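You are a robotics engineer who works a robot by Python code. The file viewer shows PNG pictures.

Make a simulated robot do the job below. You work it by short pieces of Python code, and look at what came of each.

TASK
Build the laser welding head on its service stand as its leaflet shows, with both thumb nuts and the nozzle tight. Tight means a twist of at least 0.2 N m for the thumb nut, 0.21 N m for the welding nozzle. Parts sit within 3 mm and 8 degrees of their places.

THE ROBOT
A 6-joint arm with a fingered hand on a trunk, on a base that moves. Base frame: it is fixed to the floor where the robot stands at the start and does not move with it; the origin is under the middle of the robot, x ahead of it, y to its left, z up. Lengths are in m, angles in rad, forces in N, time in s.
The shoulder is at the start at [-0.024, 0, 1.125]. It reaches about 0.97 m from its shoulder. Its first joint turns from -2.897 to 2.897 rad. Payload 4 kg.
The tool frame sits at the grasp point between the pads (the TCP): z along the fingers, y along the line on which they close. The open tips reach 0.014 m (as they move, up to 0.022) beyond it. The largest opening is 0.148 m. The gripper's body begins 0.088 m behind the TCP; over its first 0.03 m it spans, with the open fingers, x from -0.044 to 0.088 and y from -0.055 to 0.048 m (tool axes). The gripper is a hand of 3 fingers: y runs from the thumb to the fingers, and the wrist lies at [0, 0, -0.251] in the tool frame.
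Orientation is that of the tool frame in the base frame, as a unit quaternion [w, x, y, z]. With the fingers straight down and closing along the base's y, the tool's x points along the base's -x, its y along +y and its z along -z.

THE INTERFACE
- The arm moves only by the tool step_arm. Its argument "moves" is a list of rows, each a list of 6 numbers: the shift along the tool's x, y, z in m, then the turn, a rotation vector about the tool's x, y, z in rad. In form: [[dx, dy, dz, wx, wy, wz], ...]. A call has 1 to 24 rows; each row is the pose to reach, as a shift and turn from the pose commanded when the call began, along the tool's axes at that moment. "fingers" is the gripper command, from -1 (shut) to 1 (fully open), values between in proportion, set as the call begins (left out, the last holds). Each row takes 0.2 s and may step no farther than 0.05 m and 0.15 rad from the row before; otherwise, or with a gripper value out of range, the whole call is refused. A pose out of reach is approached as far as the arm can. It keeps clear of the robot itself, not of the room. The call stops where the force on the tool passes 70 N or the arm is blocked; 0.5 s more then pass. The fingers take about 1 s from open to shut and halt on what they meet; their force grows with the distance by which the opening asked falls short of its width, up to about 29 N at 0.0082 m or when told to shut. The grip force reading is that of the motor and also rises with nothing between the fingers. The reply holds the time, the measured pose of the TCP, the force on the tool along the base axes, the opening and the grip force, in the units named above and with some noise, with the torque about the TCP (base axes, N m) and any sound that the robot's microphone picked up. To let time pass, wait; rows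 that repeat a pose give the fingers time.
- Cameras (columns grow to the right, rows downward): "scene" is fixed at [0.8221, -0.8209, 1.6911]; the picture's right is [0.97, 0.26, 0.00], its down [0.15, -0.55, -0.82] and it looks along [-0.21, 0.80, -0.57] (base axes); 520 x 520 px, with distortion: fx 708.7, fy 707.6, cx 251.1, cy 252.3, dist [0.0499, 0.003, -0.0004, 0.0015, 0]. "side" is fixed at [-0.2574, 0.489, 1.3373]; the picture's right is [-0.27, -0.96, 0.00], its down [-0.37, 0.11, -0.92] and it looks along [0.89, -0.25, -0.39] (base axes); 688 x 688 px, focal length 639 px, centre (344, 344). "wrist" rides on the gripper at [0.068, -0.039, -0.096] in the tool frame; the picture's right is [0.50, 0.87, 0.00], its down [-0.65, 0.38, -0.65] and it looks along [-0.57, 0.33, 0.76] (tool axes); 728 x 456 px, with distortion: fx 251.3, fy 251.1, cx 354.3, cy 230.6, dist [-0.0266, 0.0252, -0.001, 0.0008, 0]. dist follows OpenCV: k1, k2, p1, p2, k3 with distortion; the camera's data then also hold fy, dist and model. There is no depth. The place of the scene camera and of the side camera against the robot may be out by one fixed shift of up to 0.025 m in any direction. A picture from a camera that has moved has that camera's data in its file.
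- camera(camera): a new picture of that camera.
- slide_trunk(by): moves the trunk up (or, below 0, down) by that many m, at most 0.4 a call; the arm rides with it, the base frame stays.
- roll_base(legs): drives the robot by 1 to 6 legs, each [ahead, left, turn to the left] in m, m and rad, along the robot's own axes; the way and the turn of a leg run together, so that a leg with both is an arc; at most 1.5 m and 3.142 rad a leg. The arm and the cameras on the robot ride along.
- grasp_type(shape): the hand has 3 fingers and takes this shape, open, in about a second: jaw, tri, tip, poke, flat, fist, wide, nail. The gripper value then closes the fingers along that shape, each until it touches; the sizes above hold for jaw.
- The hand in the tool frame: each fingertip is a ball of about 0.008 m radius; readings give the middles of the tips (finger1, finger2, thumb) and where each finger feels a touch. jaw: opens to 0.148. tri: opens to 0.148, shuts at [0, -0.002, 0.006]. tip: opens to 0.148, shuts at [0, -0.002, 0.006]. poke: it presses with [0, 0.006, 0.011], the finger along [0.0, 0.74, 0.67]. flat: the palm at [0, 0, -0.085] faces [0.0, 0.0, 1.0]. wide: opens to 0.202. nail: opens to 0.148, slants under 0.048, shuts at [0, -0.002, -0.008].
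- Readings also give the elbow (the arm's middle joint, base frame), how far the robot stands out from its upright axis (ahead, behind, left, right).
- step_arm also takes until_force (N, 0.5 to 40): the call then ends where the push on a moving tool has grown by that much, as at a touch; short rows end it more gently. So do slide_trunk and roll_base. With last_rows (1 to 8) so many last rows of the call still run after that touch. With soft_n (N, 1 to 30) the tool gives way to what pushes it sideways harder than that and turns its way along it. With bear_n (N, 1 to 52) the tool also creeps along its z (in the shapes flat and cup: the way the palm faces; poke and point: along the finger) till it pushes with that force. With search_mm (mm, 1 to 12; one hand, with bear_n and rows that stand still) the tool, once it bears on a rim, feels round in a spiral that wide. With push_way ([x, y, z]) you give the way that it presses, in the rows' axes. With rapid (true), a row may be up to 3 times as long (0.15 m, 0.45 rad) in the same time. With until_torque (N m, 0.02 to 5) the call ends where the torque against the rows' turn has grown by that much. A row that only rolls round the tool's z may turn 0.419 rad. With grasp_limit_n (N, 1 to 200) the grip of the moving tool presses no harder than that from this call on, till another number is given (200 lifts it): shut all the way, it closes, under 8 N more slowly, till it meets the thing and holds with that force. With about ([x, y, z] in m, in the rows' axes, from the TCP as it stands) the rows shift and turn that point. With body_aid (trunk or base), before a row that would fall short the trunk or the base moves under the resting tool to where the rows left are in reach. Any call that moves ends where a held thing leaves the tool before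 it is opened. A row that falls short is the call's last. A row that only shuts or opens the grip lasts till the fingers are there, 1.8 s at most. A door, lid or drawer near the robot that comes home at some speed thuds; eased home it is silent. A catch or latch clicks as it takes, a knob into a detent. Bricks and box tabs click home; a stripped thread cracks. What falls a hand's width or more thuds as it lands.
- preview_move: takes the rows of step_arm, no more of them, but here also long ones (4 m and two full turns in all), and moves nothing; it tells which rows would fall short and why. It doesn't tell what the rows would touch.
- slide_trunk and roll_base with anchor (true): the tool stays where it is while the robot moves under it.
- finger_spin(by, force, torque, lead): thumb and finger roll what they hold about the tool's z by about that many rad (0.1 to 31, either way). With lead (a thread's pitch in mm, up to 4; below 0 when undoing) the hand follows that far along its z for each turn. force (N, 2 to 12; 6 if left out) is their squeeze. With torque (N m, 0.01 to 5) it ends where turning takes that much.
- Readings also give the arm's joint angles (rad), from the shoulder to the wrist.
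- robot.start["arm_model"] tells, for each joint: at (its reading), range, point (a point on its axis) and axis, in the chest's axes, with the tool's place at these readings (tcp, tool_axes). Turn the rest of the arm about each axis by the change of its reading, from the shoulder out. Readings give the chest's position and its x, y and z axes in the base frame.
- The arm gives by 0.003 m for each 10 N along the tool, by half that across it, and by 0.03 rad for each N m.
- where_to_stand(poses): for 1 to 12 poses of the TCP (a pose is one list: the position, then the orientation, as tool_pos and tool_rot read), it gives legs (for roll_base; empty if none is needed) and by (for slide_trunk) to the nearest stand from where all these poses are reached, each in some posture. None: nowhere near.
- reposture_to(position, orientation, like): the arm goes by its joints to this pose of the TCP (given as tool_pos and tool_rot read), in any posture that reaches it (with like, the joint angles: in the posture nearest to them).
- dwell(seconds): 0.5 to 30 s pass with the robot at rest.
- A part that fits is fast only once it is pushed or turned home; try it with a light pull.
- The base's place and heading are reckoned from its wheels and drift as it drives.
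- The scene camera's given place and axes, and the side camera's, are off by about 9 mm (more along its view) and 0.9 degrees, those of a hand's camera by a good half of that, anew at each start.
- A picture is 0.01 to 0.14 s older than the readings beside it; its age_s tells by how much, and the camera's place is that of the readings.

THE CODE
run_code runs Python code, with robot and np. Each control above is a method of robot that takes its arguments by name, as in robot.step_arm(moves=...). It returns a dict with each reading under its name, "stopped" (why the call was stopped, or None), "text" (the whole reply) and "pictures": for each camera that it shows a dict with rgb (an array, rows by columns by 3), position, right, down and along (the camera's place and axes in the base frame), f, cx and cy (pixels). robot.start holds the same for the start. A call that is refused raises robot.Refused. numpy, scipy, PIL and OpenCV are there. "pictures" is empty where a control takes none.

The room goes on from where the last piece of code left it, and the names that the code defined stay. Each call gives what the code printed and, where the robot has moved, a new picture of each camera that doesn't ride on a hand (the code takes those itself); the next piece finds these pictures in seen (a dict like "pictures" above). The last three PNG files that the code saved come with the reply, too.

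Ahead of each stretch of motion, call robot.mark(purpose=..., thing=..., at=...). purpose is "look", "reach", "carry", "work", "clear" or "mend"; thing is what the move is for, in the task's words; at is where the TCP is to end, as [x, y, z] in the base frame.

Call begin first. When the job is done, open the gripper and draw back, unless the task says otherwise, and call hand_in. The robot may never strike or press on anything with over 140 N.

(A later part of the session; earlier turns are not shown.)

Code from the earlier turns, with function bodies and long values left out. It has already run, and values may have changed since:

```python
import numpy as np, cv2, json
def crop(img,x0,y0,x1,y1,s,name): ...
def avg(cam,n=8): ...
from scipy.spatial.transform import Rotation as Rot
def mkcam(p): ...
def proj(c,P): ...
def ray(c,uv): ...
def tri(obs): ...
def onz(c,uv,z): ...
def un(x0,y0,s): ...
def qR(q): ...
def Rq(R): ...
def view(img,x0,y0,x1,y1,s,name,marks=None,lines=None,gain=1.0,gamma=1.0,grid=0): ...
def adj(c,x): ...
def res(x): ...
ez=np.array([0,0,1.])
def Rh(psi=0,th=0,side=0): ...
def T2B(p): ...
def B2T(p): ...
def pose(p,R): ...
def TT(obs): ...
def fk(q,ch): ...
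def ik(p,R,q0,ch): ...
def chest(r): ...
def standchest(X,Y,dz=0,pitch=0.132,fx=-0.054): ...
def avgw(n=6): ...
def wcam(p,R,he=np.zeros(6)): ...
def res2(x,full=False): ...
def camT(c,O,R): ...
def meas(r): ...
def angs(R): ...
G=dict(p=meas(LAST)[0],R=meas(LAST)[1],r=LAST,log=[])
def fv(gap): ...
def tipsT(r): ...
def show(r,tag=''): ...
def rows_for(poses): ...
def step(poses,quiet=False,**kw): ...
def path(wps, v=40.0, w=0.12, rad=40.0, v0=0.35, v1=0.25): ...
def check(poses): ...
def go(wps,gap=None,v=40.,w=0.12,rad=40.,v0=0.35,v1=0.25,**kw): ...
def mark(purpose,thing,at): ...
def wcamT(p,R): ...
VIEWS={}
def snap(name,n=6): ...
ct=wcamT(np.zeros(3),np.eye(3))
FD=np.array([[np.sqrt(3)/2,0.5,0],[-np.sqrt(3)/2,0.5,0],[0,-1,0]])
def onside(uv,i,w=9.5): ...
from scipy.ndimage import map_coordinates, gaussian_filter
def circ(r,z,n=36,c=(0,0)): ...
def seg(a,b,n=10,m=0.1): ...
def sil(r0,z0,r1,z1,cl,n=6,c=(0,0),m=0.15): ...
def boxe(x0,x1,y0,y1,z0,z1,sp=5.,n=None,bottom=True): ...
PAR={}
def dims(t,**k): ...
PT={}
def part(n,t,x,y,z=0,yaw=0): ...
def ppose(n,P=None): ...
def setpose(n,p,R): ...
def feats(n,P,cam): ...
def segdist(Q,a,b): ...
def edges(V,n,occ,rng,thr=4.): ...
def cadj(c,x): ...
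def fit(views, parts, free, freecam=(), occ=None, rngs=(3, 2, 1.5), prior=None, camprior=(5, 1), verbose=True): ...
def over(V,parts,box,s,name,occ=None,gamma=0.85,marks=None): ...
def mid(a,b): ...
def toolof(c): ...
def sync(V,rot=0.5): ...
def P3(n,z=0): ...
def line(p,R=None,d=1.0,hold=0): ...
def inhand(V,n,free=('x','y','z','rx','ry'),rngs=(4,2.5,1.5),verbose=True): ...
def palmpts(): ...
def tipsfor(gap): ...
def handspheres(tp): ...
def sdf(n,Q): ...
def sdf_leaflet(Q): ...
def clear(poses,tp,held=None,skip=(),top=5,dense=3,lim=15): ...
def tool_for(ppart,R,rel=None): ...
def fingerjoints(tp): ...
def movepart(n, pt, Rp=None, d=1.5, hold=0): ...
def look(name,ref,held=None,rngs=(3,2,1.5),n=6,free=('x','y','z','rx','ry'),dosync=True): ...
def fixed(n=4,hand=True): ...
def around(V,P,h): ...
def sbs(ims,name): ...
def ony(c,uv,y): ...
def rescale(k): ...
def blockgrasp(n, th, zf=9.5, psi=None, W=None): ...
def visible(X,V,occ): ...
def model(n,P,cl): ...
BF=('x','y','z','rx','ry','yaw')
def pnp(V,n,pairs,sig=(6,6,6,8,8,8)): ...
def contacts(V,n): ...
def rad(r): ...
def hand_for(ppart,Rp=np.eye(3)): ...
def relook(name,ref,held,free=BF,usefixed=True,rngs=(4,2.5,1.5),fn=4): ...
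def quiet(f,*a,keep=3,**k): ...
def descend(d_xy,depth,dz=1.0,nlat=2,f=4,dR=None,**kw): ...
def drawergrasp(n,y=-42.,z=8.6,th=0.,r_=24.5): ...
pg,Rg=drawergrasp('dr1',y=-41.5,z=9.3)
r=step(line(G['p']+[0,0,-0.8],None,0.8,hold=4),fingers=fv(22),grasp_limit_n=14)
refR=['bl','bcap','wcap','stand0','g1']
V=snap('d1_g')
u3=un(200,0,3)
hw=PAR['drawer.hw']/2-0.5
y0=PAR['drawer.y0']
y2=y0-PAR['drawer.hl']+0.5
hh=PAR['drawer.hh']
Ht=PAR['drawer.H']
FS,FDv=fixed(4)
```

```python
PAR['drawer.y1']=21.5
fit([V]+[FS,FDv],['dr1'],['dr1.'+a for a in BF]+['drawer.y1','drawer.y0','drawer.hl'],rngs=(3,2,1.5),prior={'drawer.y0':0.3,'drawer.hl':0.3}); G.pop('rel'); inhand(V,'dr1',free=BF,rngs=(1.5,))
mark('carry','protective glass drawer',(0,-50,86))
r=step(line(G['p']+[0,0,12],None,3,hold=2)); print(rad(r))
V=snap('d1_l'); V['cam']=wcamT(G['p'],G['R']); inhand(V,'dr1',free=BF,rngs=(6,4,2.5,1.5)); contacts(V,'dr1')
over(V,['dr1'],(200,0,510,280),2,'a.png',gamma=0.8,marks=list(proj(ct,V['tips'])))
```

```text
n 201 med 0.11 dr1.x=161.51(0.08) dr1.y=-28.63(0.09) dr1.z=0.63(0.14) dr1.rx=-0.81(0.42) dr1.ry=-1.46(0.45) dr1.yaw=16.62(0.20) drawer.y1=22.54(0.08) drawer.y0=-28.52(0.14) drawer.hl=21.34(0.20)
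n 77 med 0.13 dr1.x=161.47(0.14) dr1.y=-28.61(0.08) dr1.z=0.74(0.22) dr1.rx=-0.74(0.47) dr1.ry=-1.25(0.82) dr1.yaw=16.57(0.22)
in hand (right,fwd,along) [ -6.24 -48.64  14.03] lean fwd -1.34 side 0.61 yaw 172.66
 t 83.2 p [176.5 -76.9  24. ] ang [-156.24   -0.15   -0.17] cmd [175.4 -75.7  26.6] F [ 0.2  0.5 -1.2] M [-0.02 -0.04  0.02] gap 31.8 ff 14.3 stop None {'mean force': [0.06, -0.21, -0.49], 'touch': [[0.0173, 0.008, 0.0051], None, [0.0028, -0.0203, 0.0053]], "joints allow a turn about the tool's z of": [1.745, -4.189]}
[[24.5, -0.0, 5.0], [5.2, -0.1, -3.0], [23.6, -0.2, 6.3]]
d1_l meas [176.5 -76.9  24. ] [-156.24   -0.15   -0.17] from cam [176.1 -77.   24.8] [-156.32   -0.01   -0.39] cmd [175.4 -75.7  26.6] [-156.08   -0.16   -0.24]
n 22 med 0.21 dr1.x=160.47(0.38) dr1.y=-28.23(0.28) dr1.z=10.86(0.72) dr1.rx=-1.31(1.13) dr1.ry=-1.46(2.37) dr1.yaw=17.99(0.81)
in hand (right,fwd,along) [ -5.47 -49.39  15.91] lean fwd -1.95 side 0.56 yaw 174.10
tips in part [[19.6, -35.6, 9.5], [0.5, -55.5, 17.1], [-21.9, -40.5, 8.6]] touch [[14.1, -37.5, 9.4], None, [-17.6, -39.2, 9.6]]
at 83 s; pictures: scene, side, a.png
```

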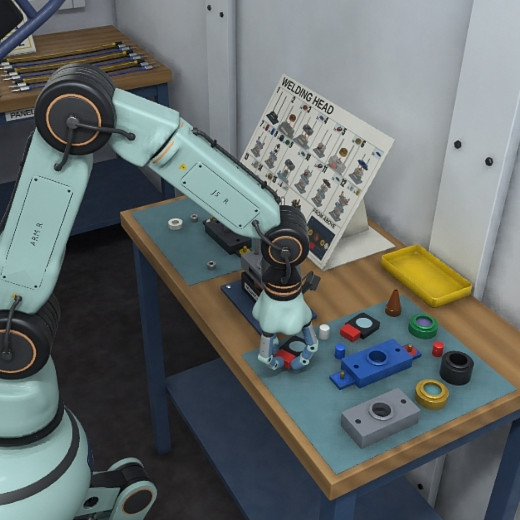

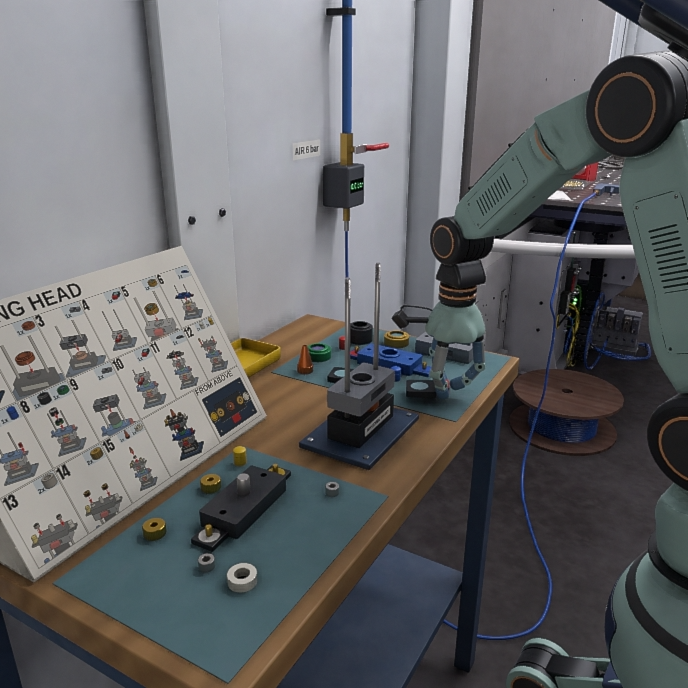

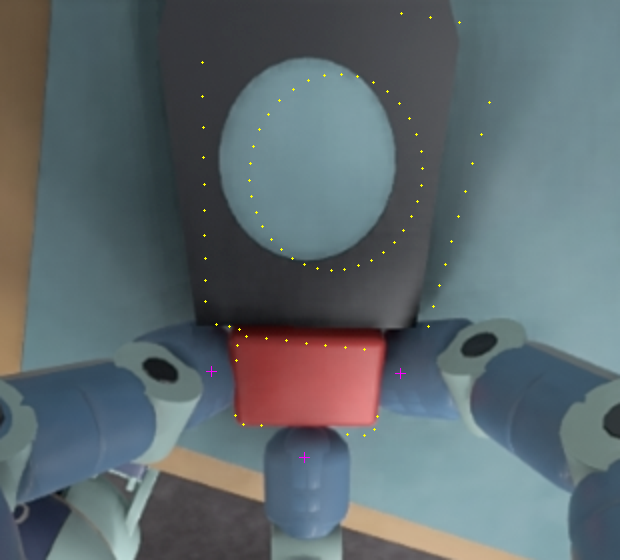

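```python
def coarse(V,n,free=BF,sig=(3,3,3,4,3,5),seed=0):
    rg=np.random.default_rng(seed); X,Tn=feats(n,PAR,V['cam']); vis=visible(X,V,list(PT)); p0,R0=ppose(n); L=((X-p0)@R0)[vis]; TL=(Tn@R0)[vis]
    im=V['img'].astype(float); maps={}
    for s in (3.,1.5,0.8):
        gx=np.stack([gaussian_filter(im[...,k],s,order=(0,1)) for k in range(3)],-1); gy=np.stack([gaussian_filter(im[...,k],s,order=(1,0)) for k in range(3)],-1); maps[s]=(gx*s*2.5,gy*s*2.5)
    p,R=toolof(V['cam']); piv=p+R@ez*6; mask=np.array([a in free for a in BF])*np.array(sig,float)
    def poses(D):
        dR=Rot.from_rotvec(np.radians(D[:,3:])).as_matrix(); return np.einsum('nij,j->ni',dR,p0-piv)+piv+D[:,:3],dR@R0
    def score(D,s):
        P,Rs=poses(D); Xw=np.einsum('nij,mj->nmi',Rs,L)+P[:,None]; uv=proj(V['cam'],Xw); t=proj(V['cam'],Xw+0.2*np.einsum('nij,mj->nmi',Rs,TL))-uv; t/=np.linalg.norm(t,axis=-1,keepdims=True)+1e-9
        u=np.clip(np.rint(uv[...,0]).astype(int),0,im.shape[1]-1); v=np.clip(np.rint(uv[...,1]).astype(int),0,im.shape[0]-1); gx,gy=maps[s]
        g=np.linalg.norm(-t[...,1:2]*gx[v,u]+t[...,0:1]*gy[v,u],axis=-1); return np.tanh(g/30).mean(1)-0.002*((D/np.array(sig))**2).sum(1)
    D=rg.normal(size=(4000,6))*mask
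    for s,k,top in ((3.,0.4,120),(3.,0.25,80),(1.5,0.15,60),(1.5,0.1,40),(0.8,0.06,20),(0.8,0.04,10)):
        sc=score(D,s); b=D[np.argsort(-sc)[:top]]; D=np.vstack([b,np.repeat(b,2000//top,0)+rg.normal(size=(2000//top*top,6))*mask*k])
    sc=score(D,0.8); P,Rs=poses(D[[sc.argmax()]]); setpose(n,P[0],Rs[0]); G['rel']=(R.T@(P[0]-p),R.T@Rs[0]); return sc.max()
_inhand=inhand
def inhand(V,n,free=BF,rngs=(3,2,1.5),verbose=True,wide=True):
    if wide:
        p,R=toolof(V['cam'])
        if 'rel' in G: setpose(n,p+R@G['rel'][0],R@G['rel'][1])
        s=coarse(V,n,free); rngs=(3,2,1.5)
        if verbose: print('score',round(s,2),end=' ')
    _inhand(V,n,free,rngs,verbose)
inhand(V,'dr1'); contacts(V,'dr1')
over(V,['dr1'],(200,0,510,280),2,'a.png',gamma=0.8,marks=list(proj(ct,V['tips'])))
```

```text
score 0.74 n 70 med 0.09 dr1.x=155.15(0.13) dr1.y=-28.59(0.11) dr1.z=10.98(0.24) dr1.rx=-1.99(0.57) dr1.ry=-1.11(0.83) dr1.yaw=24.05(0.23)
in hand (right,fwd,along) [ -0.47 -51.22  15.77] lean fwd -2.43 side -0.03 yaw -179.86
tips in part [[20.6, -39.4, 9.1], [-0.5, -57.2, 16.4], [-21.1, -39.9, 7.8]] touch [[15.0, -40.7, 9.0], None, [-16.7, -39.0, 8.8]]
at 83 s; pictures: a.png
```

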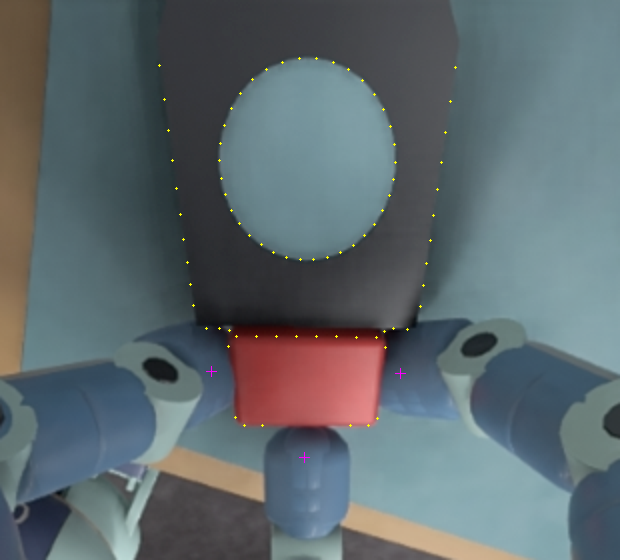

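```python
zf=PAR['g2.z']+PAR['grey.s0']; print('slot',zf,PAR['g2.z']+PAR['grey.s1'])
ph,R=hand_for((0,-57,zf+0.7)); print(ph,angs(R))
wps=[(G['p']+[-5,-12,60],G['R']),((60,-128,ph[2]+3),R),((0,-128,ph[2]),R),(ph,R)]
ps=path(wps,v=30,rad=30,v0=0.25,v1=0.15); print(check(ps)); print(clear(ps,V['tips'],'dr1',top=5,lim=25))
r=go(wps,v=30,rad=30,v0=0.25,v1=0.15); print(rad(r))
V=look('d1_s',['stand0'],'dr1',free=BF,rngs=(4,2.5,1.5))
over(V,['dr1','stand0'],(100,0,620,280),2.2,'a.png',gamma=0.8)
FS,FDv=fixed(6); sbs([over(F,['dr1','g2'],around(F,(0,-35,78),42),7.5,None,gamma=0.7) for F in (FS,FDv)],'b.png')
```

```text
slot 70.84722654817261 82.54538738902446
[  -0.6007 -108.8364   85.1297] [179.86  -2.43  -0.03]
{'n': 12, 'err': np.float64(0.0), 'margin': array([2.45, 1.2 , 0.33, 2.75, 1.03, 0.84]), 'q6': np.float64(0.83), 'dq': np.float64(0.18), 'end': array([-0.08, -0.21,  2.18, -0.02,  0.91,  2.16])}
HELD-g2 6.0@11; HELD-cu 12.6@11; HELD-mat 17.0@0; t2-mat 19.2@0; cam-stand0 19.3@6
 t 85.9 p [   0.5 -107.8   82. ] ang [179.59  -2.27   0.16] cmd [  -0.6 -108.8   85.1] F [-0.6 -0.1 -0.8] M [-0.05 -0.04  0.04] gap 31.8 ff 13.6 stop None {'touch': [[0.0178, 0.0083, 0.0054], None, [0.0033, -0.02, 0.0056]], "joints allow a turn about the tool's z of": [0.698, -5.061]}
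[[24.5, -0.0, 5.0], [5.2, -0.1, -3.0], [23.6, -0.2, 6.3]]
d1_s meas [   0.5 -107.8   82. ] [179.59  -2.27   0.16] from cam [   1.1 -108.5   82.5] [179.48  -2.21   0.03] cmd [  -0.6 -108.8   85.1] [179.86  -2.43  -0.03]
n 18 med 0.07 
  cam 0 [-0.4   0.21  1.66  0.03  0.07  0.12] [1.2  1.04 0.38 0.34 0.32 0.11]
score 0.92 n 76 med 0.15 dr1.x=0.10(0.11) dr1.y=-56.68(0.09) dr1.z=70.95(0.20) dr1.rx=-1.48(0.47) dr1.ry=0.43(0.84) dr1.yaw=-0.09(0.22)
in hand (right,fwd,along) [ -0.34 -51.01  16.75] lean fwd -3.81 side -0.30 yaw -179.87
vision [  -0.43 -108.32   85.61] [179.76  -2.33   0.13] minus meas [-0.92 -0.48  3.59] minus cmd [0.17 0.51 0.48]
at 86 s; pictures: scene, side, a.png, b.png
```

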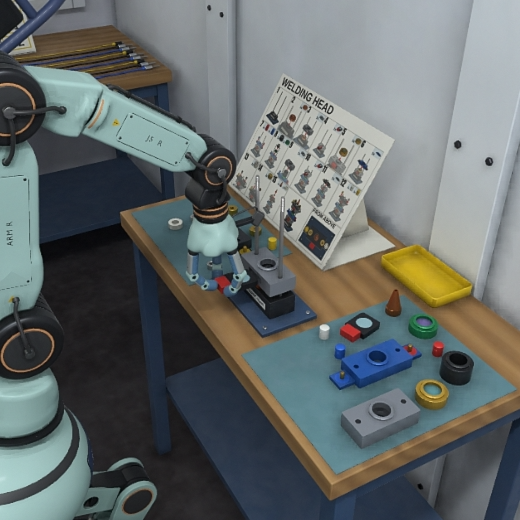

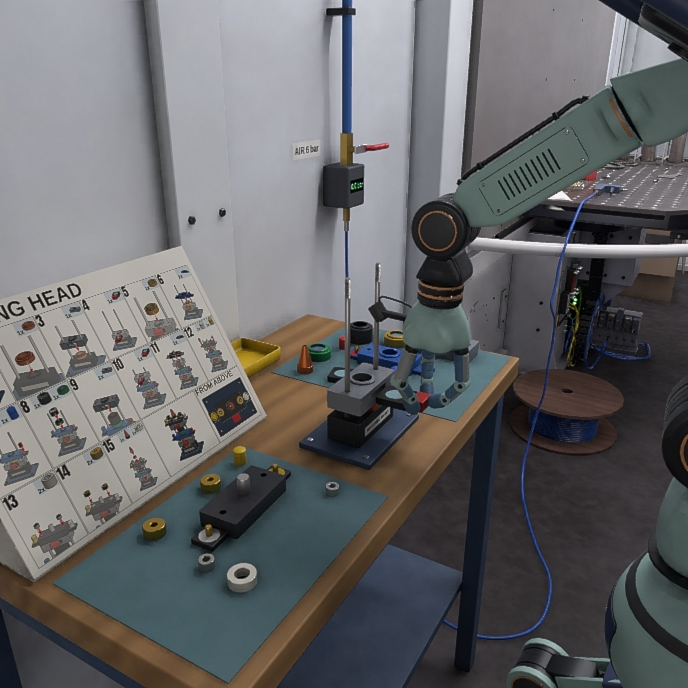

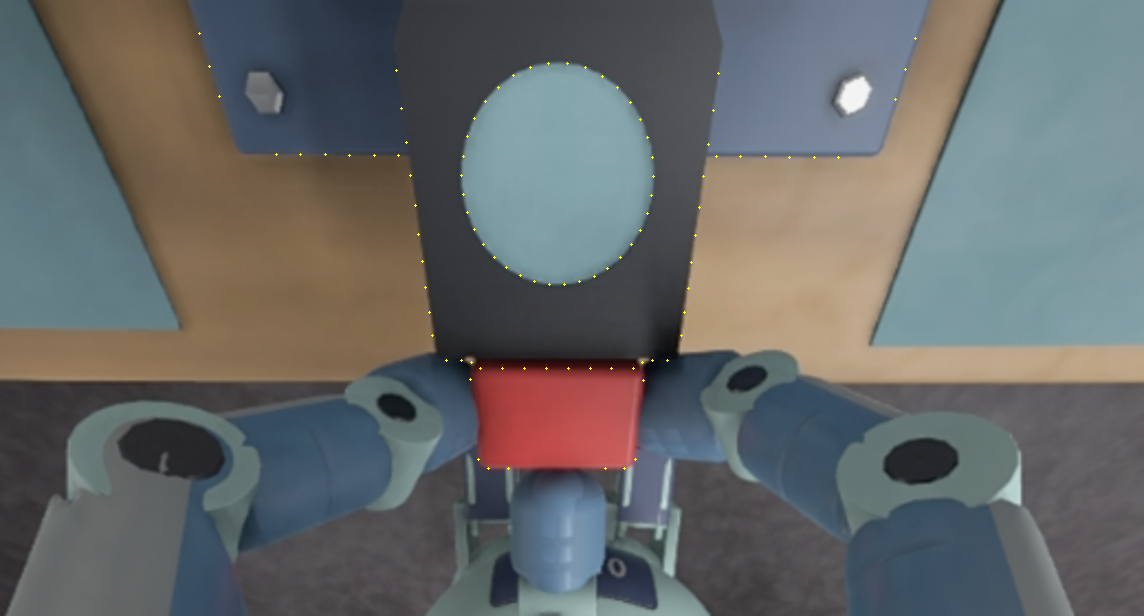

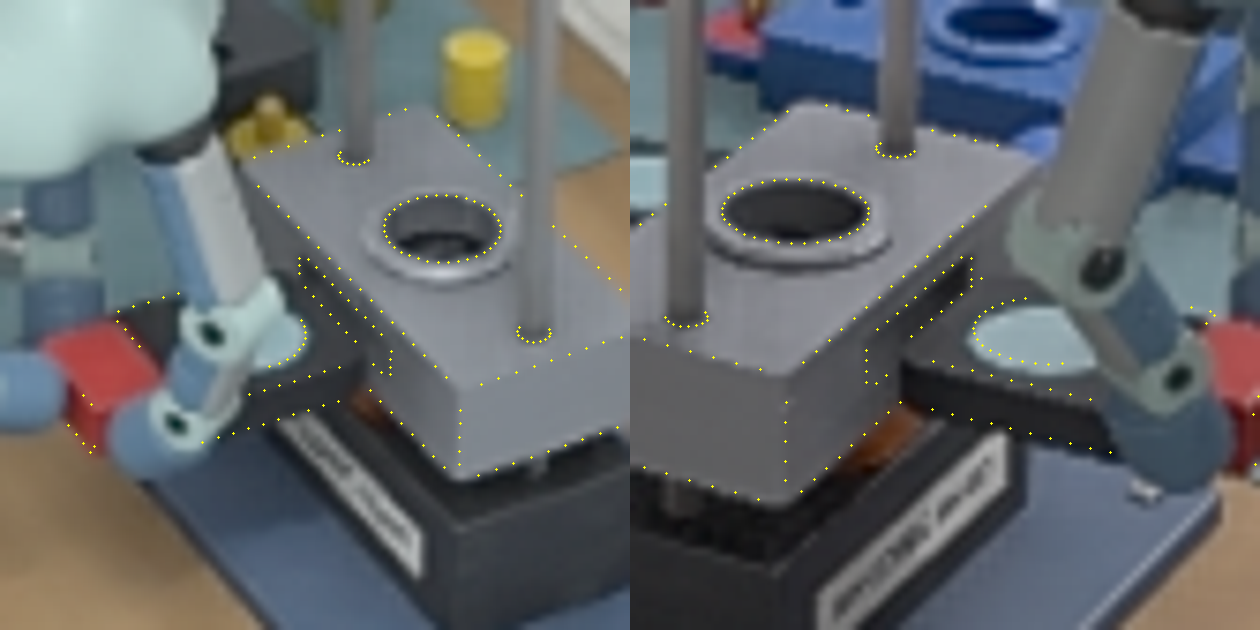

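```python
fit([FS,FDv],['g2'],['g2.'+a for a in BF],rngs=(2,1.5,1.2))
fit([(V,['stand0','dr1']),(FS,['dr1']),(FDv,['dr1'])],None,['dr1.'+a for a in BF],freecam=[0],rngs=(2,1.5,1.2),camprior=(2,0.3))
p,R=toolof(V['cam']); pp,Rp=ppose('dr1'); G['rel']=(R.T@(pp-p),R.T@Rp); sync(V)
def nose(n,b):
    pp,Rp=ppose(n); pb,Rb=ppose(b); c=np.array([[x,PAR['drawer.y1'],z] for z in (0,PAR['drawer.H']) for x in (-22.6,22.6)]); q=(c@Rp.T+pp-pb)@Rb
    print('nose in block: x %.2f y %.2f bottom %s top %s (slot %.2f..%.2f)'%(q[:,0].mean(),q[:,1].mean(),q[:2,2].round(2),q[2:,2].round(2),PAR['grey.s0'],PAR['grey.s1']))
nose('dr1','g2')
# slot size from the close views of this block
sv=dict(PAR); Vm=VIEWS['g2_m']; PAR.update({'g2.x':-232.78,'g2.y':-41.81,'g2.z':0.,'g2.rx':0.,'g2.ry':0.,'g2.yaw':-2.25})
view(Vm['img'],285,155,425,210,9,'a.png',gamma=0.6,marks=[proj(Vm['cam'],ppose('g2')[1]@np.array([x,-28.1,z])+P3('g2')) for x in (-23,0,23) for z in (0,8.95,20.65,27.6)]); PAR.update(sv)
```

```text
n 299 med 0.1 g2.x=-0.68(0.23) g2.y=-0.33(0.21) g2.z=61.89(0.12) g2.rx=0.02(0.32) g2.ry=-0.08(0.19) g2.yaw=0.40(0.23)
n 197 med 0.15 dr1.x=-0.82(0.32) dr1.y=-56.59(0.20) dr1.z=69.54(0.19) dr1.rx=-1.83(0.35) dr1.ry=0.34(0.54) dr1.yaw=-0.16(0.23)
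  cam 0 [-1.14  0.49 -1.39 -0.2  -0.12 -0.01] [0.54 0.47 0.27 0.17 0.17 0.1 ]
vision [  -1.38 -108.16   84.45] [179.75  -2.13   0.01] minus meas [-1.87 -0.32  2.43] minus cmd [-0.78  0.68 -0.68]
nose in block: x -0.26 y -33.55 bottom [7.11 6.78] top [17.44 17.11] (slot 8.95..20.65)
at 86 s; pictures: a.png
```

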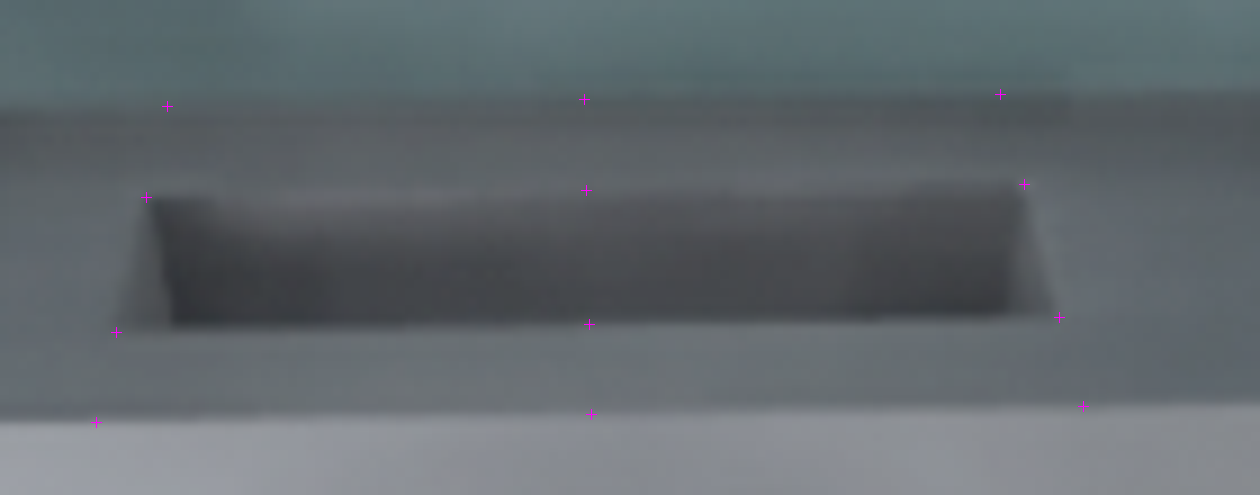

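```python
def drawer_to(n,b,ynose,zb,pitch=0.,dx=0.):
    pb,Rb=ppose(b); Rp=Rb@Rot.from_euler('x',pitch,degrees=True).as_matrix(); return pb+Rb@np.array([dx,ynose,zb])-Rp@np.array([0,PAR['drawer.y1'],0]),Rp
pt_,Rp=drawer_to('dr1','g2',-31.0,10.0,pitch=0.5)
r=step(movepart('dr1',pt_,Rp,d=1.5))
def dlook(name,n,b,ref=('stand0',)):
    V=snap(name); V['cam']=wcamT(G['p'],G['R']); inhand(V,n,verbose=False); F=fixed(6); G['F']=F
    fit([(V,list(ref)+[n,b])]+[(f,[n]) for f in F],None,[n+'.'+a for a in BF],freecam=[0],rngs=(3,2,1.5,1.2),camprior=(1.5,0.3))
    p,R=toolof(V['cam']); pp,Rp=ppose(n); G['rel']=(R.T@(pp-p),R.T@Rp); sync(V); nose(n,b); return V
V=quiet(dlook,'d1_t','dr1','g2',keep=5)
sbs([over(F,['dr1','g2'],around(F,(0,-35,78),30),10,None,gamma=0.7) for F in G['F']],'b.png')
```

```text
t 86.6 p [   1.8 -105.6   83.3] ang [-179.92   -4.54   -0.28] cmd [  -0.5 -106.    84.5] F [-0.5  0.2 -0.7] M [-0.03 -0.   -0.03] gap 31.8 ff 13.9 stop None {'touch': [[0.0169, 0.0075, 0.0058], None, [0.0032, -0.0205, 0.006]], "joints allow a turn about the tool's z of": [0.698, -5.061]}
in hand (right,fwd,along) [ -0.28 -51.    16.74] lean fwd -3.85 side -0.72 yaw -179.92
n 204 med 0.12 dr1.x=-0.21(0.28) dr1.y=-53.80(0.18) dr1.z=72.09(0.18) dr1.rx=0.26(0.34) dr1.ry=-0.01(0.51) dr1.yaw=0.50(0.22)
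  cam 0 [ 0.02  0.43  0.36 -0.18 -0.03  0.02] [0.49 0.43 0.25 0.15 0.16 0.1 ]
vision [  -0.39 -105.89   85.  ] [-179.71   -4.39   -0.41] minus meas [-2.2  -0.26  1.68] minus cmd [0.09 0.13 0.55]
nose in block: x 0.08 y -30.94 bottom [10.34 10.29] top [20.68 20.63] (slot 8.95..20.65)
at 87 s; pictures: scene, side, b.png
```

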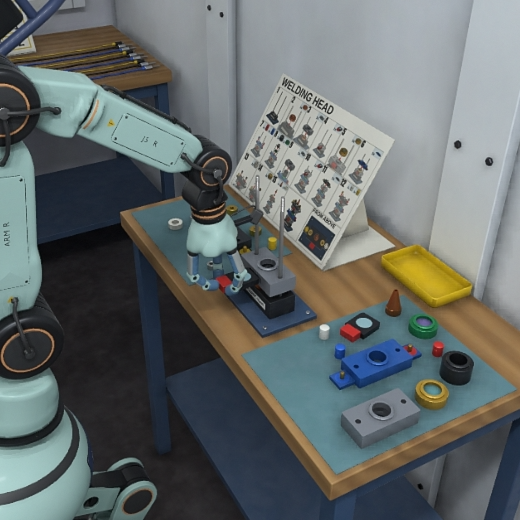

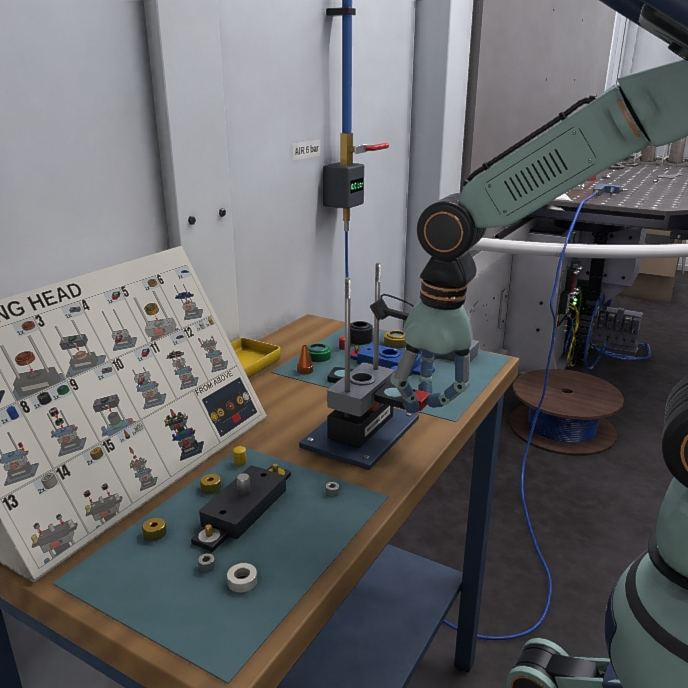

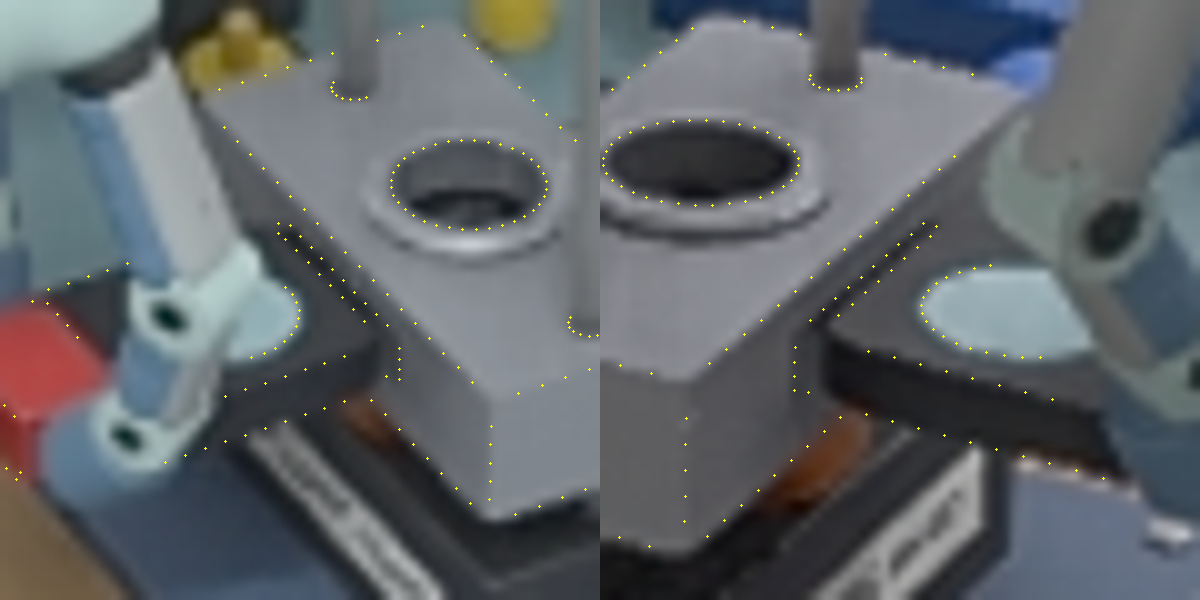

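```python
mark('work','protective glass drawer',(0,-52,85))
Rb=ppose('g2')[1]; fw=Rb@np.array([0,1,0.]); p0=G['p'].copy()
ps=[(p0+fw*d+[0,0,-0.6*min(1,d/2)],G['R']) for d in (1,2,3,4,5,6,7.5,9,11,13,15)]
r=step(ps,until_force=4)
V=quiet(dlook,'d1_u','dr1','g2',keep=4)
```

```text
t 89.2 p [  2.7 -91.4  82.2] ang [-179.92   -4.54   -0.28] cmd [ -0.5 -90.9  84.4] F [-0.4 -0.9  0. ] M [-0.04  0.03 -0.01] gap 31.8 ff 13.9 stop None {'touch': [[0.0182, 0.0077, 0.0045], None, [0.0027, -0.0193, 0.006]], "joints allow a turn about the tool's z of": [0.698, -5.061]}
n 205 med 0.15 dr1.x=-0.53(0.22) dr1.y=-38.31(0.11) dr1.z=71.65(0.21) dr1.rx=0.33(0.41) dr1.ry=-0.26(0.51) dr1.yaw=0.55(0.20)
  cam 0 [-0.38  0.53  0.46  0.01 -0.07  0.07] [0.44 0.17 0.23 0.09 0.15 0.04]
vision [ -0.68 -90.35  84.87] [-179.71   -4.47   -0.45] minus meas [-3.37  1.06  2.64] minus cmd [-0.18  0.54  0.46]
nose in block: x -0.17 y -15.46 bottom [9.82 9.96] top [20.16 20.3 ] (slot 8.95..20.65)
at 89 s; pictures: scene, side
```

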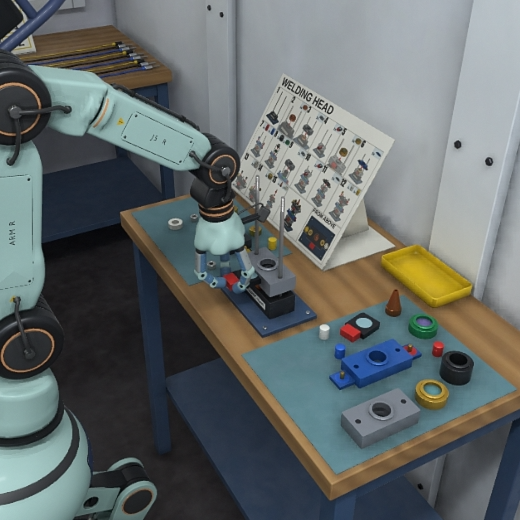

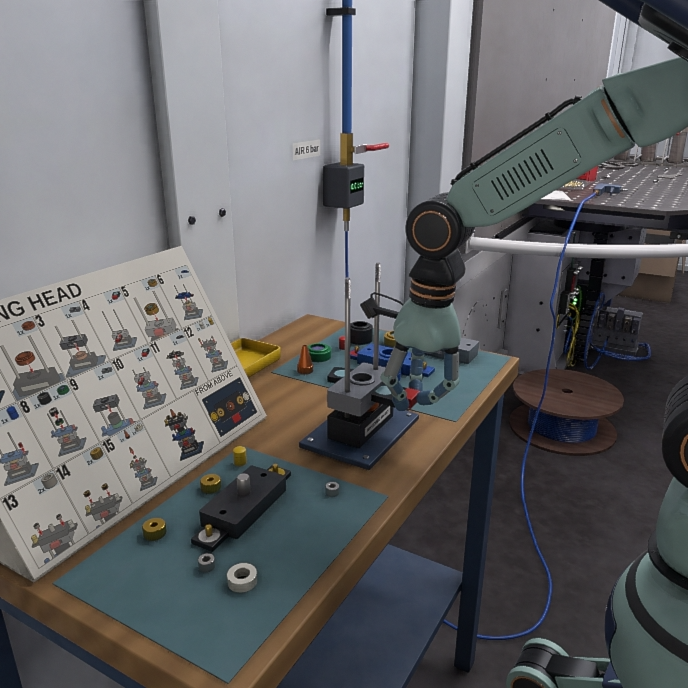

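```python
p0=G['p'].copy()
print(clear([(p0+fw*38,G['R'])],V['tips'],skip=['dr1'],top=5))
ps=[(p0+fw*d+[0,0,-0.3],G['R']) for d in (3,7,12,17,22,26,29,31.5,33.5,35,36,37,38,39,40,41,42)]
r=step(ps,until_force=6); print(r['text'].split('\n')[-3:])
V=quiet(dlook,'d1_v','dr1','g2',keep=4); contacts(V,'g2')
over(V,['dr1','g2'],(160,0,550,260),2.6,'a.png',gamma=0.8)
```

```text
d2-g2 -0.8@0; d0-g2 -0.8@0; f2-g2 2.1@0; f0-g2 2.4@0; t0-g2 3.4@0
 t 93.4 p [  0.6 -50.3  84.9] ang [179.96  -4.81  -0.48] cmd [  0.6 -50.3  84.9] F [-1.6 -3.9  1.9] M [ 0.05 -0.06 -0.05] gap 31.9 ff 14.0 stop stopped in row 17: the force on the tool changed by as much as was asked; the commanded pose now lies on the row's line, as far along as the tool got {'touch': [[0.0186, 0.0079, 0.0049], None, [0.0022, -0.0198, 0.0049]], "joints allow a turn about the tool's z of": [0.873, -5.061], 'stopped in row 17': "the force on the tool changed by as much as was asked; the commanded pose now lies on the row's line, as far along as the tool got"}
['chest position: [0.2212, -0.1196, 0.9602]', 'chest axes: [[0.7192, 0.6613, -0.2133], [-0.6769, 0.7361, -0.0001], [0.1569, 0.1445, 0.977]]', "stopped in row 17: the force on the tool changed by as much as was asked; the commanded pose now lies on the row's line, as far along as the tool got"]
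n 104 med 0.14 dr1.x=0.82(0.42) dr1.y=-0.07(0.42) dr1.z=71.18(1.50) dr1.rx=-2.06(2.06) dr1.ry=-0.51(1.28) dr1.yaw=-0.80(0.72)
  cam 0 [-1.54 -0.11  1.73 -0.2  -0.1   0.09] [0.24 0.05 0.19 0.06 0.12 0.06]
vision [ -0.64 -50.73  86.88] [-179.94   -4.61   -0.58] minus meas [-1.28 -0.46  1.95] minus cmd [-1.28 -0.46  1.95]
nose in block: x 1.95 y 22.96 bottom [8.29 8.65] top [18.62 18.98] (slot 8.95..20.65)
tips in part [[21.4, -39.2, 20.3], [-0.2, -55.9, 27.6], [-21.0, -37.6, 21.0]] touch [[16.0, -38.0, 21.2], None, [-16.2, -38.1, 20.9]]
at 93 s; pictures: scene, side, a.png
```

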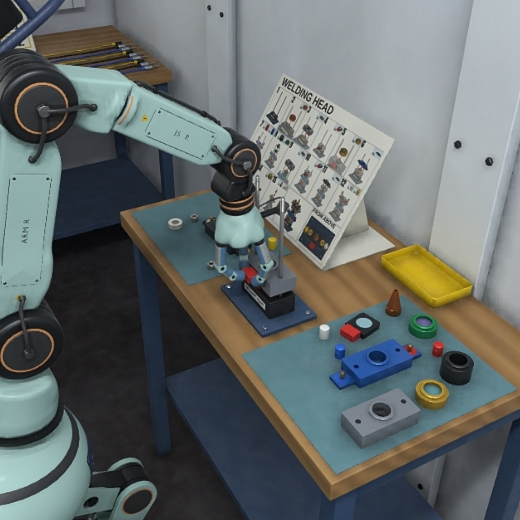

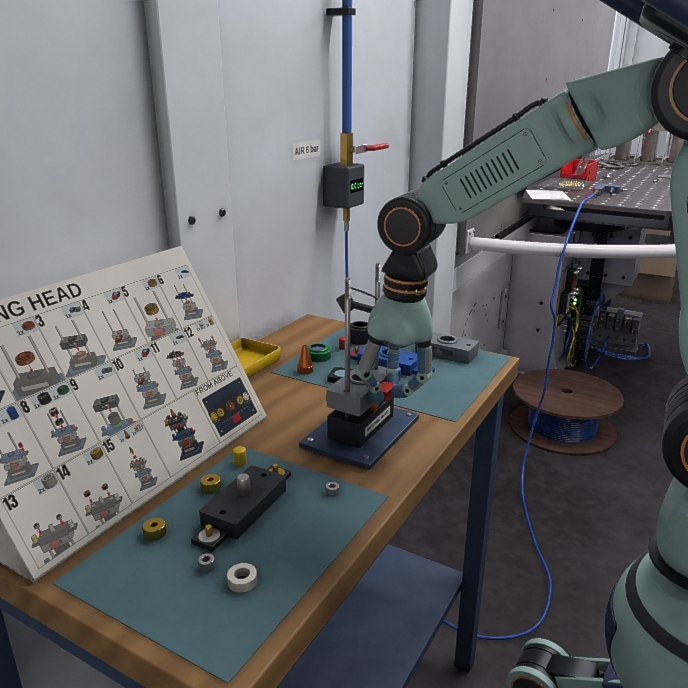

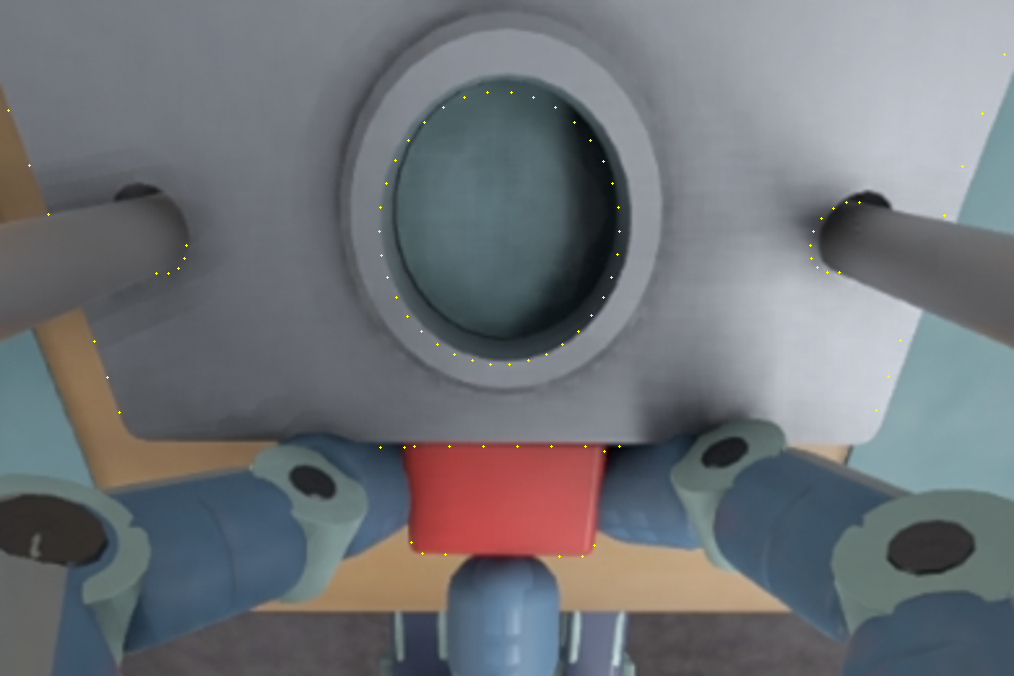

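```python
mark('clear','protective glass drawer',(0,-125,95))
G.pop('rel',None); p0=G['p'].copy(); R=G['R']
r=step([(p0+[0,-0.5,0],R),(p0+[0,-1.5,0],R),(p0+[0,-4,0],R),(p0+[0,-10,0.5],R),(p0+[0,-22,2],R)],fingers=fv(40),grasp_limit_n=200); print(rad(r))
PAR.update({'dr1.x':-0.5,'dr1.y':0.,'dr1.z':PAR['g2.z']+9.2,'dr1.rx':0.,'dr1.ry':0.,'dr1.yaw':0.})
V=snap('d1_w'); V['cam']=wcamT(G['p'],G['R']); F=fixed(4)
fit([(V,['stand0','g2','dr1'])]+[(f,['g2','dr1']) for f in F],None,['g2.'+a for a in BF]+['dr1.x','dr1.y','dr1.z','dr1.yaw'],freecam=[0],rngs=(5,3,2,1.5),camprior=(1.5,0.3)); sync(V)
over(V,['dr1','g2','stand0'],(160,0,550,260),2,'a.png',gamma=0.8)
def ringgrasp(n,psi,d=20.,th=4.6,z2=14.5):
    R=Rh(psi,th); f=Rot.from_euler('z',psi,degrees=True).as_matrix()@[0,1,0]; r2=d+31.5
    return P3(n)-f*d+[0,0,z2-r2*np.sin(np.radians(th))]-R@ez*6,R
for psi in (-150,-120,-90,-60,-30,0,15):
    pg,Rg=ringgrasp('gold',psi); tp=tipsfor(30); tp[1]=FD[1]*51.5+ez*6
    print(psi,'|',clear([(pg,Rg)],94,skip=['gold'],top=4),'|',clear([(pg,Rg)],62,skip=['gold'],top=3)[:90],check([(pg,Rg)])['end'])
```

```text
t 95.9 p [ -1.6 -73.7  85.6] ang [179.85  -4.82  -0.48] cmd [ -0.6 -72.7  88.9] F [-0.4 -0.2 -0.4] M [-0.01 -0.01  0.  ] gap 40.2 ff 0.1 stop None {"joints allow a turn about the tool's z of": [0.698, -5.061]}
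[[28.7, -0.3, 6.2], [22.6, -1.0, 3.7], [26.7, -0.2, 5.0]]
d1_w meas [ -1.6 -73.7  85.6] [179.85  -4.82  -0.48] from cam [  2.4 -74.8  87.3] [179.94  -4.77  -0.51] cmd [ -0.6 -72.7  88.9] [-180.     -4.69   -0.54]
n 369 med 0.14 g2.x=-0.31(0.19) g2.y=0.84(0.17) g2.z=61.97(0.12) g2.rx=0.35(0.33) g2.ry=-0.09(0.15) g2.yaw=0.10(0.11) dr1.x=0.16(0.35) dr1.y=0.88(0.14) dr1.z=71.75(0.24) dr1.yaw=-0.60(0.44)
  cam 0 [-0.68 -0.93 -0.59 -0.16  0.12  0.16] [0.37 0.21 0.19 0.09 0.14 0.09]
vision [ -1.35 -73.94  88.46] [-179.84   -4.52   -0.42] minus meas [ 0.21 -0.23  2.84] minus cmd [-0.7  -1.21 -0.42]
-150 | d2-bl -5.0@0; f2-bl -1.2@0; t0-mat 0.2@0; t2-mat 0.2@0 | t2-mat 0.8@0; t0-mat 0.8@0; f0-black 2.0@0 [0.48 0.82 0.76 0.03 1.42 1.06]
-120 | d0-black -24.4@0; t0-black -16.2@0; f0-black -12.0@0; d2-bl -4.8@0 | d0-black -18.1@0; f0-black -12.4@0; t0-black -9.0@0 [0.47 0.73 0.93 0.02 1.29 0.55]
-90 | f0-black -0.7@0; d0-black -0.1@0; t0-mat 0.2@0; t2-mat 0.2@0 | t2-mat 0.8@0; t0-mat 0.8@0; f0-black 1.5@0 [0.48 0.65 1.08 0.03 1.18 0.02]
-60 | d2-g1 -15.8@0; t2-g1 -14.9@0; f2-g1 -7.5@0; d0-bl -5.0@0 | d2-g1 -13.9@0; f2-g1 -8.0@0; t2-g1 -4.7@0 [ 0.5   0.61  1.17  0.07  1.11 -0.55]
-30 | d2-g1 -20.5@0; t2-g1 -16.2@0; f2-g1 -7.5@0; d0-bl -4.9@0 | d2-g1 -15.0@0; f2-g1 -8.0@0; t2-g1 -6.8@0 [ 0.54  0.59  1.2   0.13  1.08 -1.13]
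0 | t0-mat 0.2@0; t2-mat 0.2@0; f1-black 6.5@0; t1-mat 6.7@0 | t2-mat 0.8@0; t0-mat 0.8@0; d2-g1 1.4@0 [0.57 0.61 1.17 0.18 1.12 4.58]
15 | t0-mat 0.2@0; t2-mat 0.2@0; d0-g1 1.1@0; t0-g1 1.4@0 | d0-g1 -7.6@0; f0-g1 -4.3@0; t0-g1 -2.7@0 [0.58 0.64 1.13 0.2  1.15 4.3 ]
at 96 s; pictures: scene, side, a.png
```

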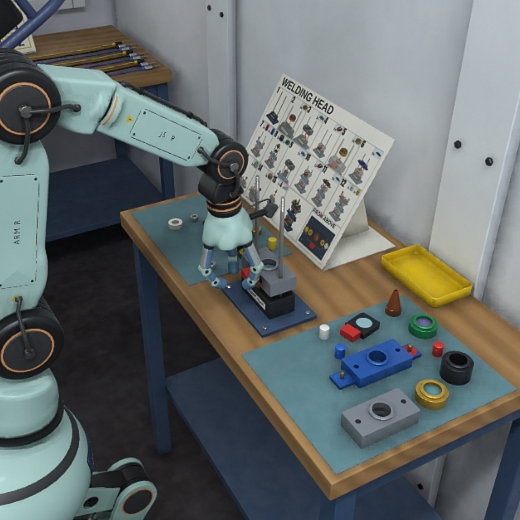

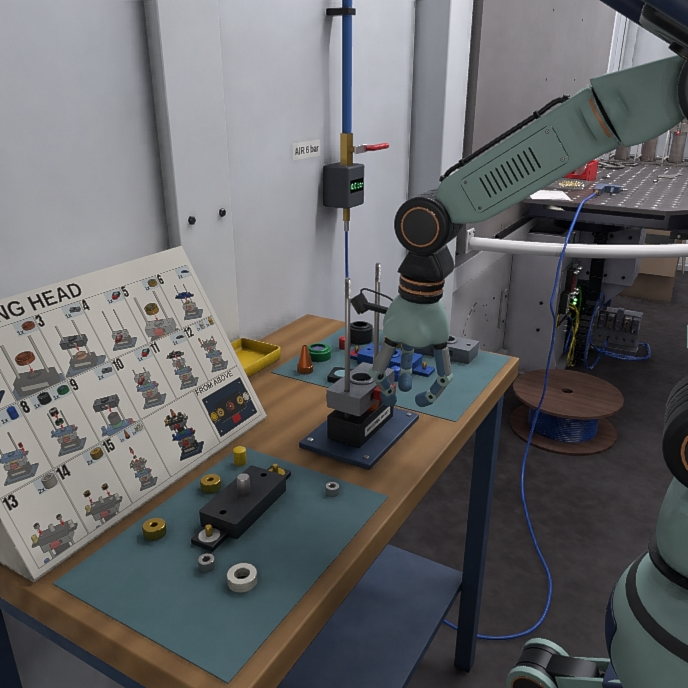

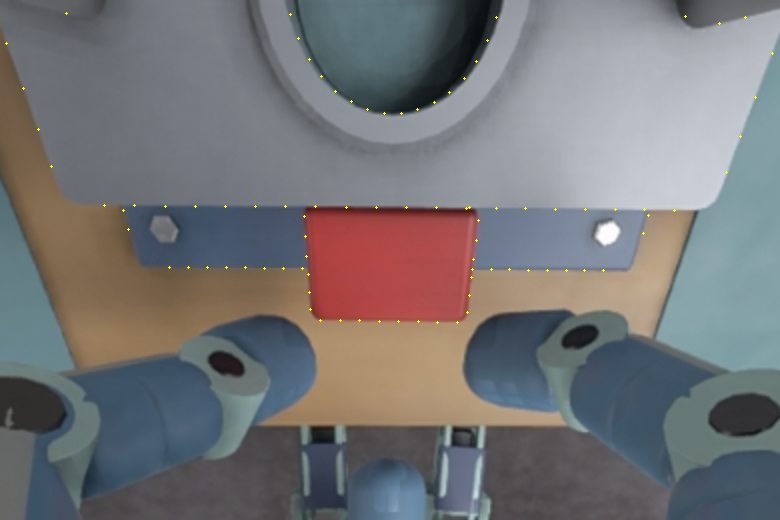

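```python
def minclear(p,R,tps,skip):
    m=(1e9,'')
    for tp in tps:
        for k,(X,rr) in handspheres(tp).items():
            Q=X@R.T+p
            for n in PT:
                if n in skip or np.linalg.norm(P3(n)[:2]-p[:2])>220: continue
                m=min(m,(round(sdf(n,Q).min()-rr,1),k+'-'+n))
    return m
def sweep(r0,r1,r2):
    out=[]
    for rr in np.linspace(r0,r1,6):
        tp=FD*rr+ez*6; tp[1]=FD[1]*max(rr,r2)+ez*6; out.append(tp)
    return out
for d in (20,16):
    print(d,[(psi,)+minclear(*ringgrasp('gold',psi,d),sweep(d+34,16,d+31.5),['gold']) for psi in (-95,-90,-85,-80,-3,0,3,6,9)])
```

```text
20 [(-95, np.float64(-7.0), 'f0-black'), (-90, np.float64(-0.7), 'f0-black'), (-85, np.float64(5.6), 'f0-black'), (-80, np.float64(3.5), 'f2-g1'), (-3, np.float64(-2.9), 'f2-g1'), (0, np.float64(0.0), 'f2-g1'), (3, np.float64(1.3), 'f0-g1'), (6, np.float64(-1.2), 'f0-g1'), (9, np.float64(-3.5), 'f0-g1')]
16 [(-95, np.float64(-9.2), 'f0-black'), (-90, np.float64(-3.3), 'f0-black'), (-85, np.float64(2.6), 'f0-black'), (-80, np.float64(0.1), 'd2-g1'), (-3, np.float64(0.8), 'f2-g1'), (0, np.float64(3.4), 'f2-g1'), (3, np.float64(4.5), 'f1-black'), (6, np.float64(2.5), 'f0-g1'), (9, np.float64(-0.3), 'f0-g1')]
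at 96 s; pictures: none, as the robot has not moved
```

```python
pg,Rg=ringgrasp('gold',-83,20)
wps=[((5,-125,105),Rh(-178,-3)),((130,-105,115),Rh(-150,0)),((270,40,115),Rh(-100,4)),(pg+[0,0,48],Rg)]
ps=path(wps,v=38,w=0.14,rad=45,v0=0.3); print(check(ps)); print(clear([(G['p'],G['R'])]+ps[:3],40,top=2),'|',clear(ps[2:],94,top=4,lim=25))
mark('reach','gold lens ring',pg)
r=step(ps[:3],quiet=True); r=step(ps[3:],fingers=fv(94))
refG=['gold','black','g1','bl','rcap','green']
V=look('go_h',refG,rngs=(6,4,2.5,1.5))
over(V,refG,(60,0,660,350),1.8,'a.png',gamma=0.8)
```

```text
{'n': 17, 'err': np.float64(0.0), 'margin': array([2.37, 1.19, 0.38, 2.79, 0.74, 0.84]), 'q6': np.float64(0.88), 'dq': np.float64(0.26), 'end': array([ 0.49,  0.61,  1.02,  0.04,  1.27, -0.12])}
t0-dr1 4.8@0; d0-dr1 6.1@0 | cam-stand0 9.4@2; arm-stand0 21.1@2; t0-black 22.4@14
 t 100.2 p [333.3 107.6  61.9] ang [-83.18   4.37   0.01] cmd [327.5 106.4  64.4] F [-0.3  0.3 -0.7] M [ 0.01 -0.01 -0.01] gap 93.8 ff 0.0 stop None {"joints allow a turn about the tool's z of": [3.142, -2.793]}
go_h meas [333.3 107.6  61.9] [-83.18   4.37   0.01] from cam [333.4 107.6  60.2] [-83.06   4.34  -0.11] cmd [327.5 106.4  64.4] [-83.    4.6  -0. ]
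n 347 med 0.2 
  cam 0 [ 1.3   0.99 -1.06 -0.28 -0.11  0.06] [0.22 0.18 0.14 0.05 0.09 0.03]
vision [331.28 107.54  62.08] [-83.     4.51   0.26] minus meas [-1.99 -0.05  0.16] minus cmd [ 3.78  1.11 -2.27]
at 100 s; pictures: scene, side, a.png
```

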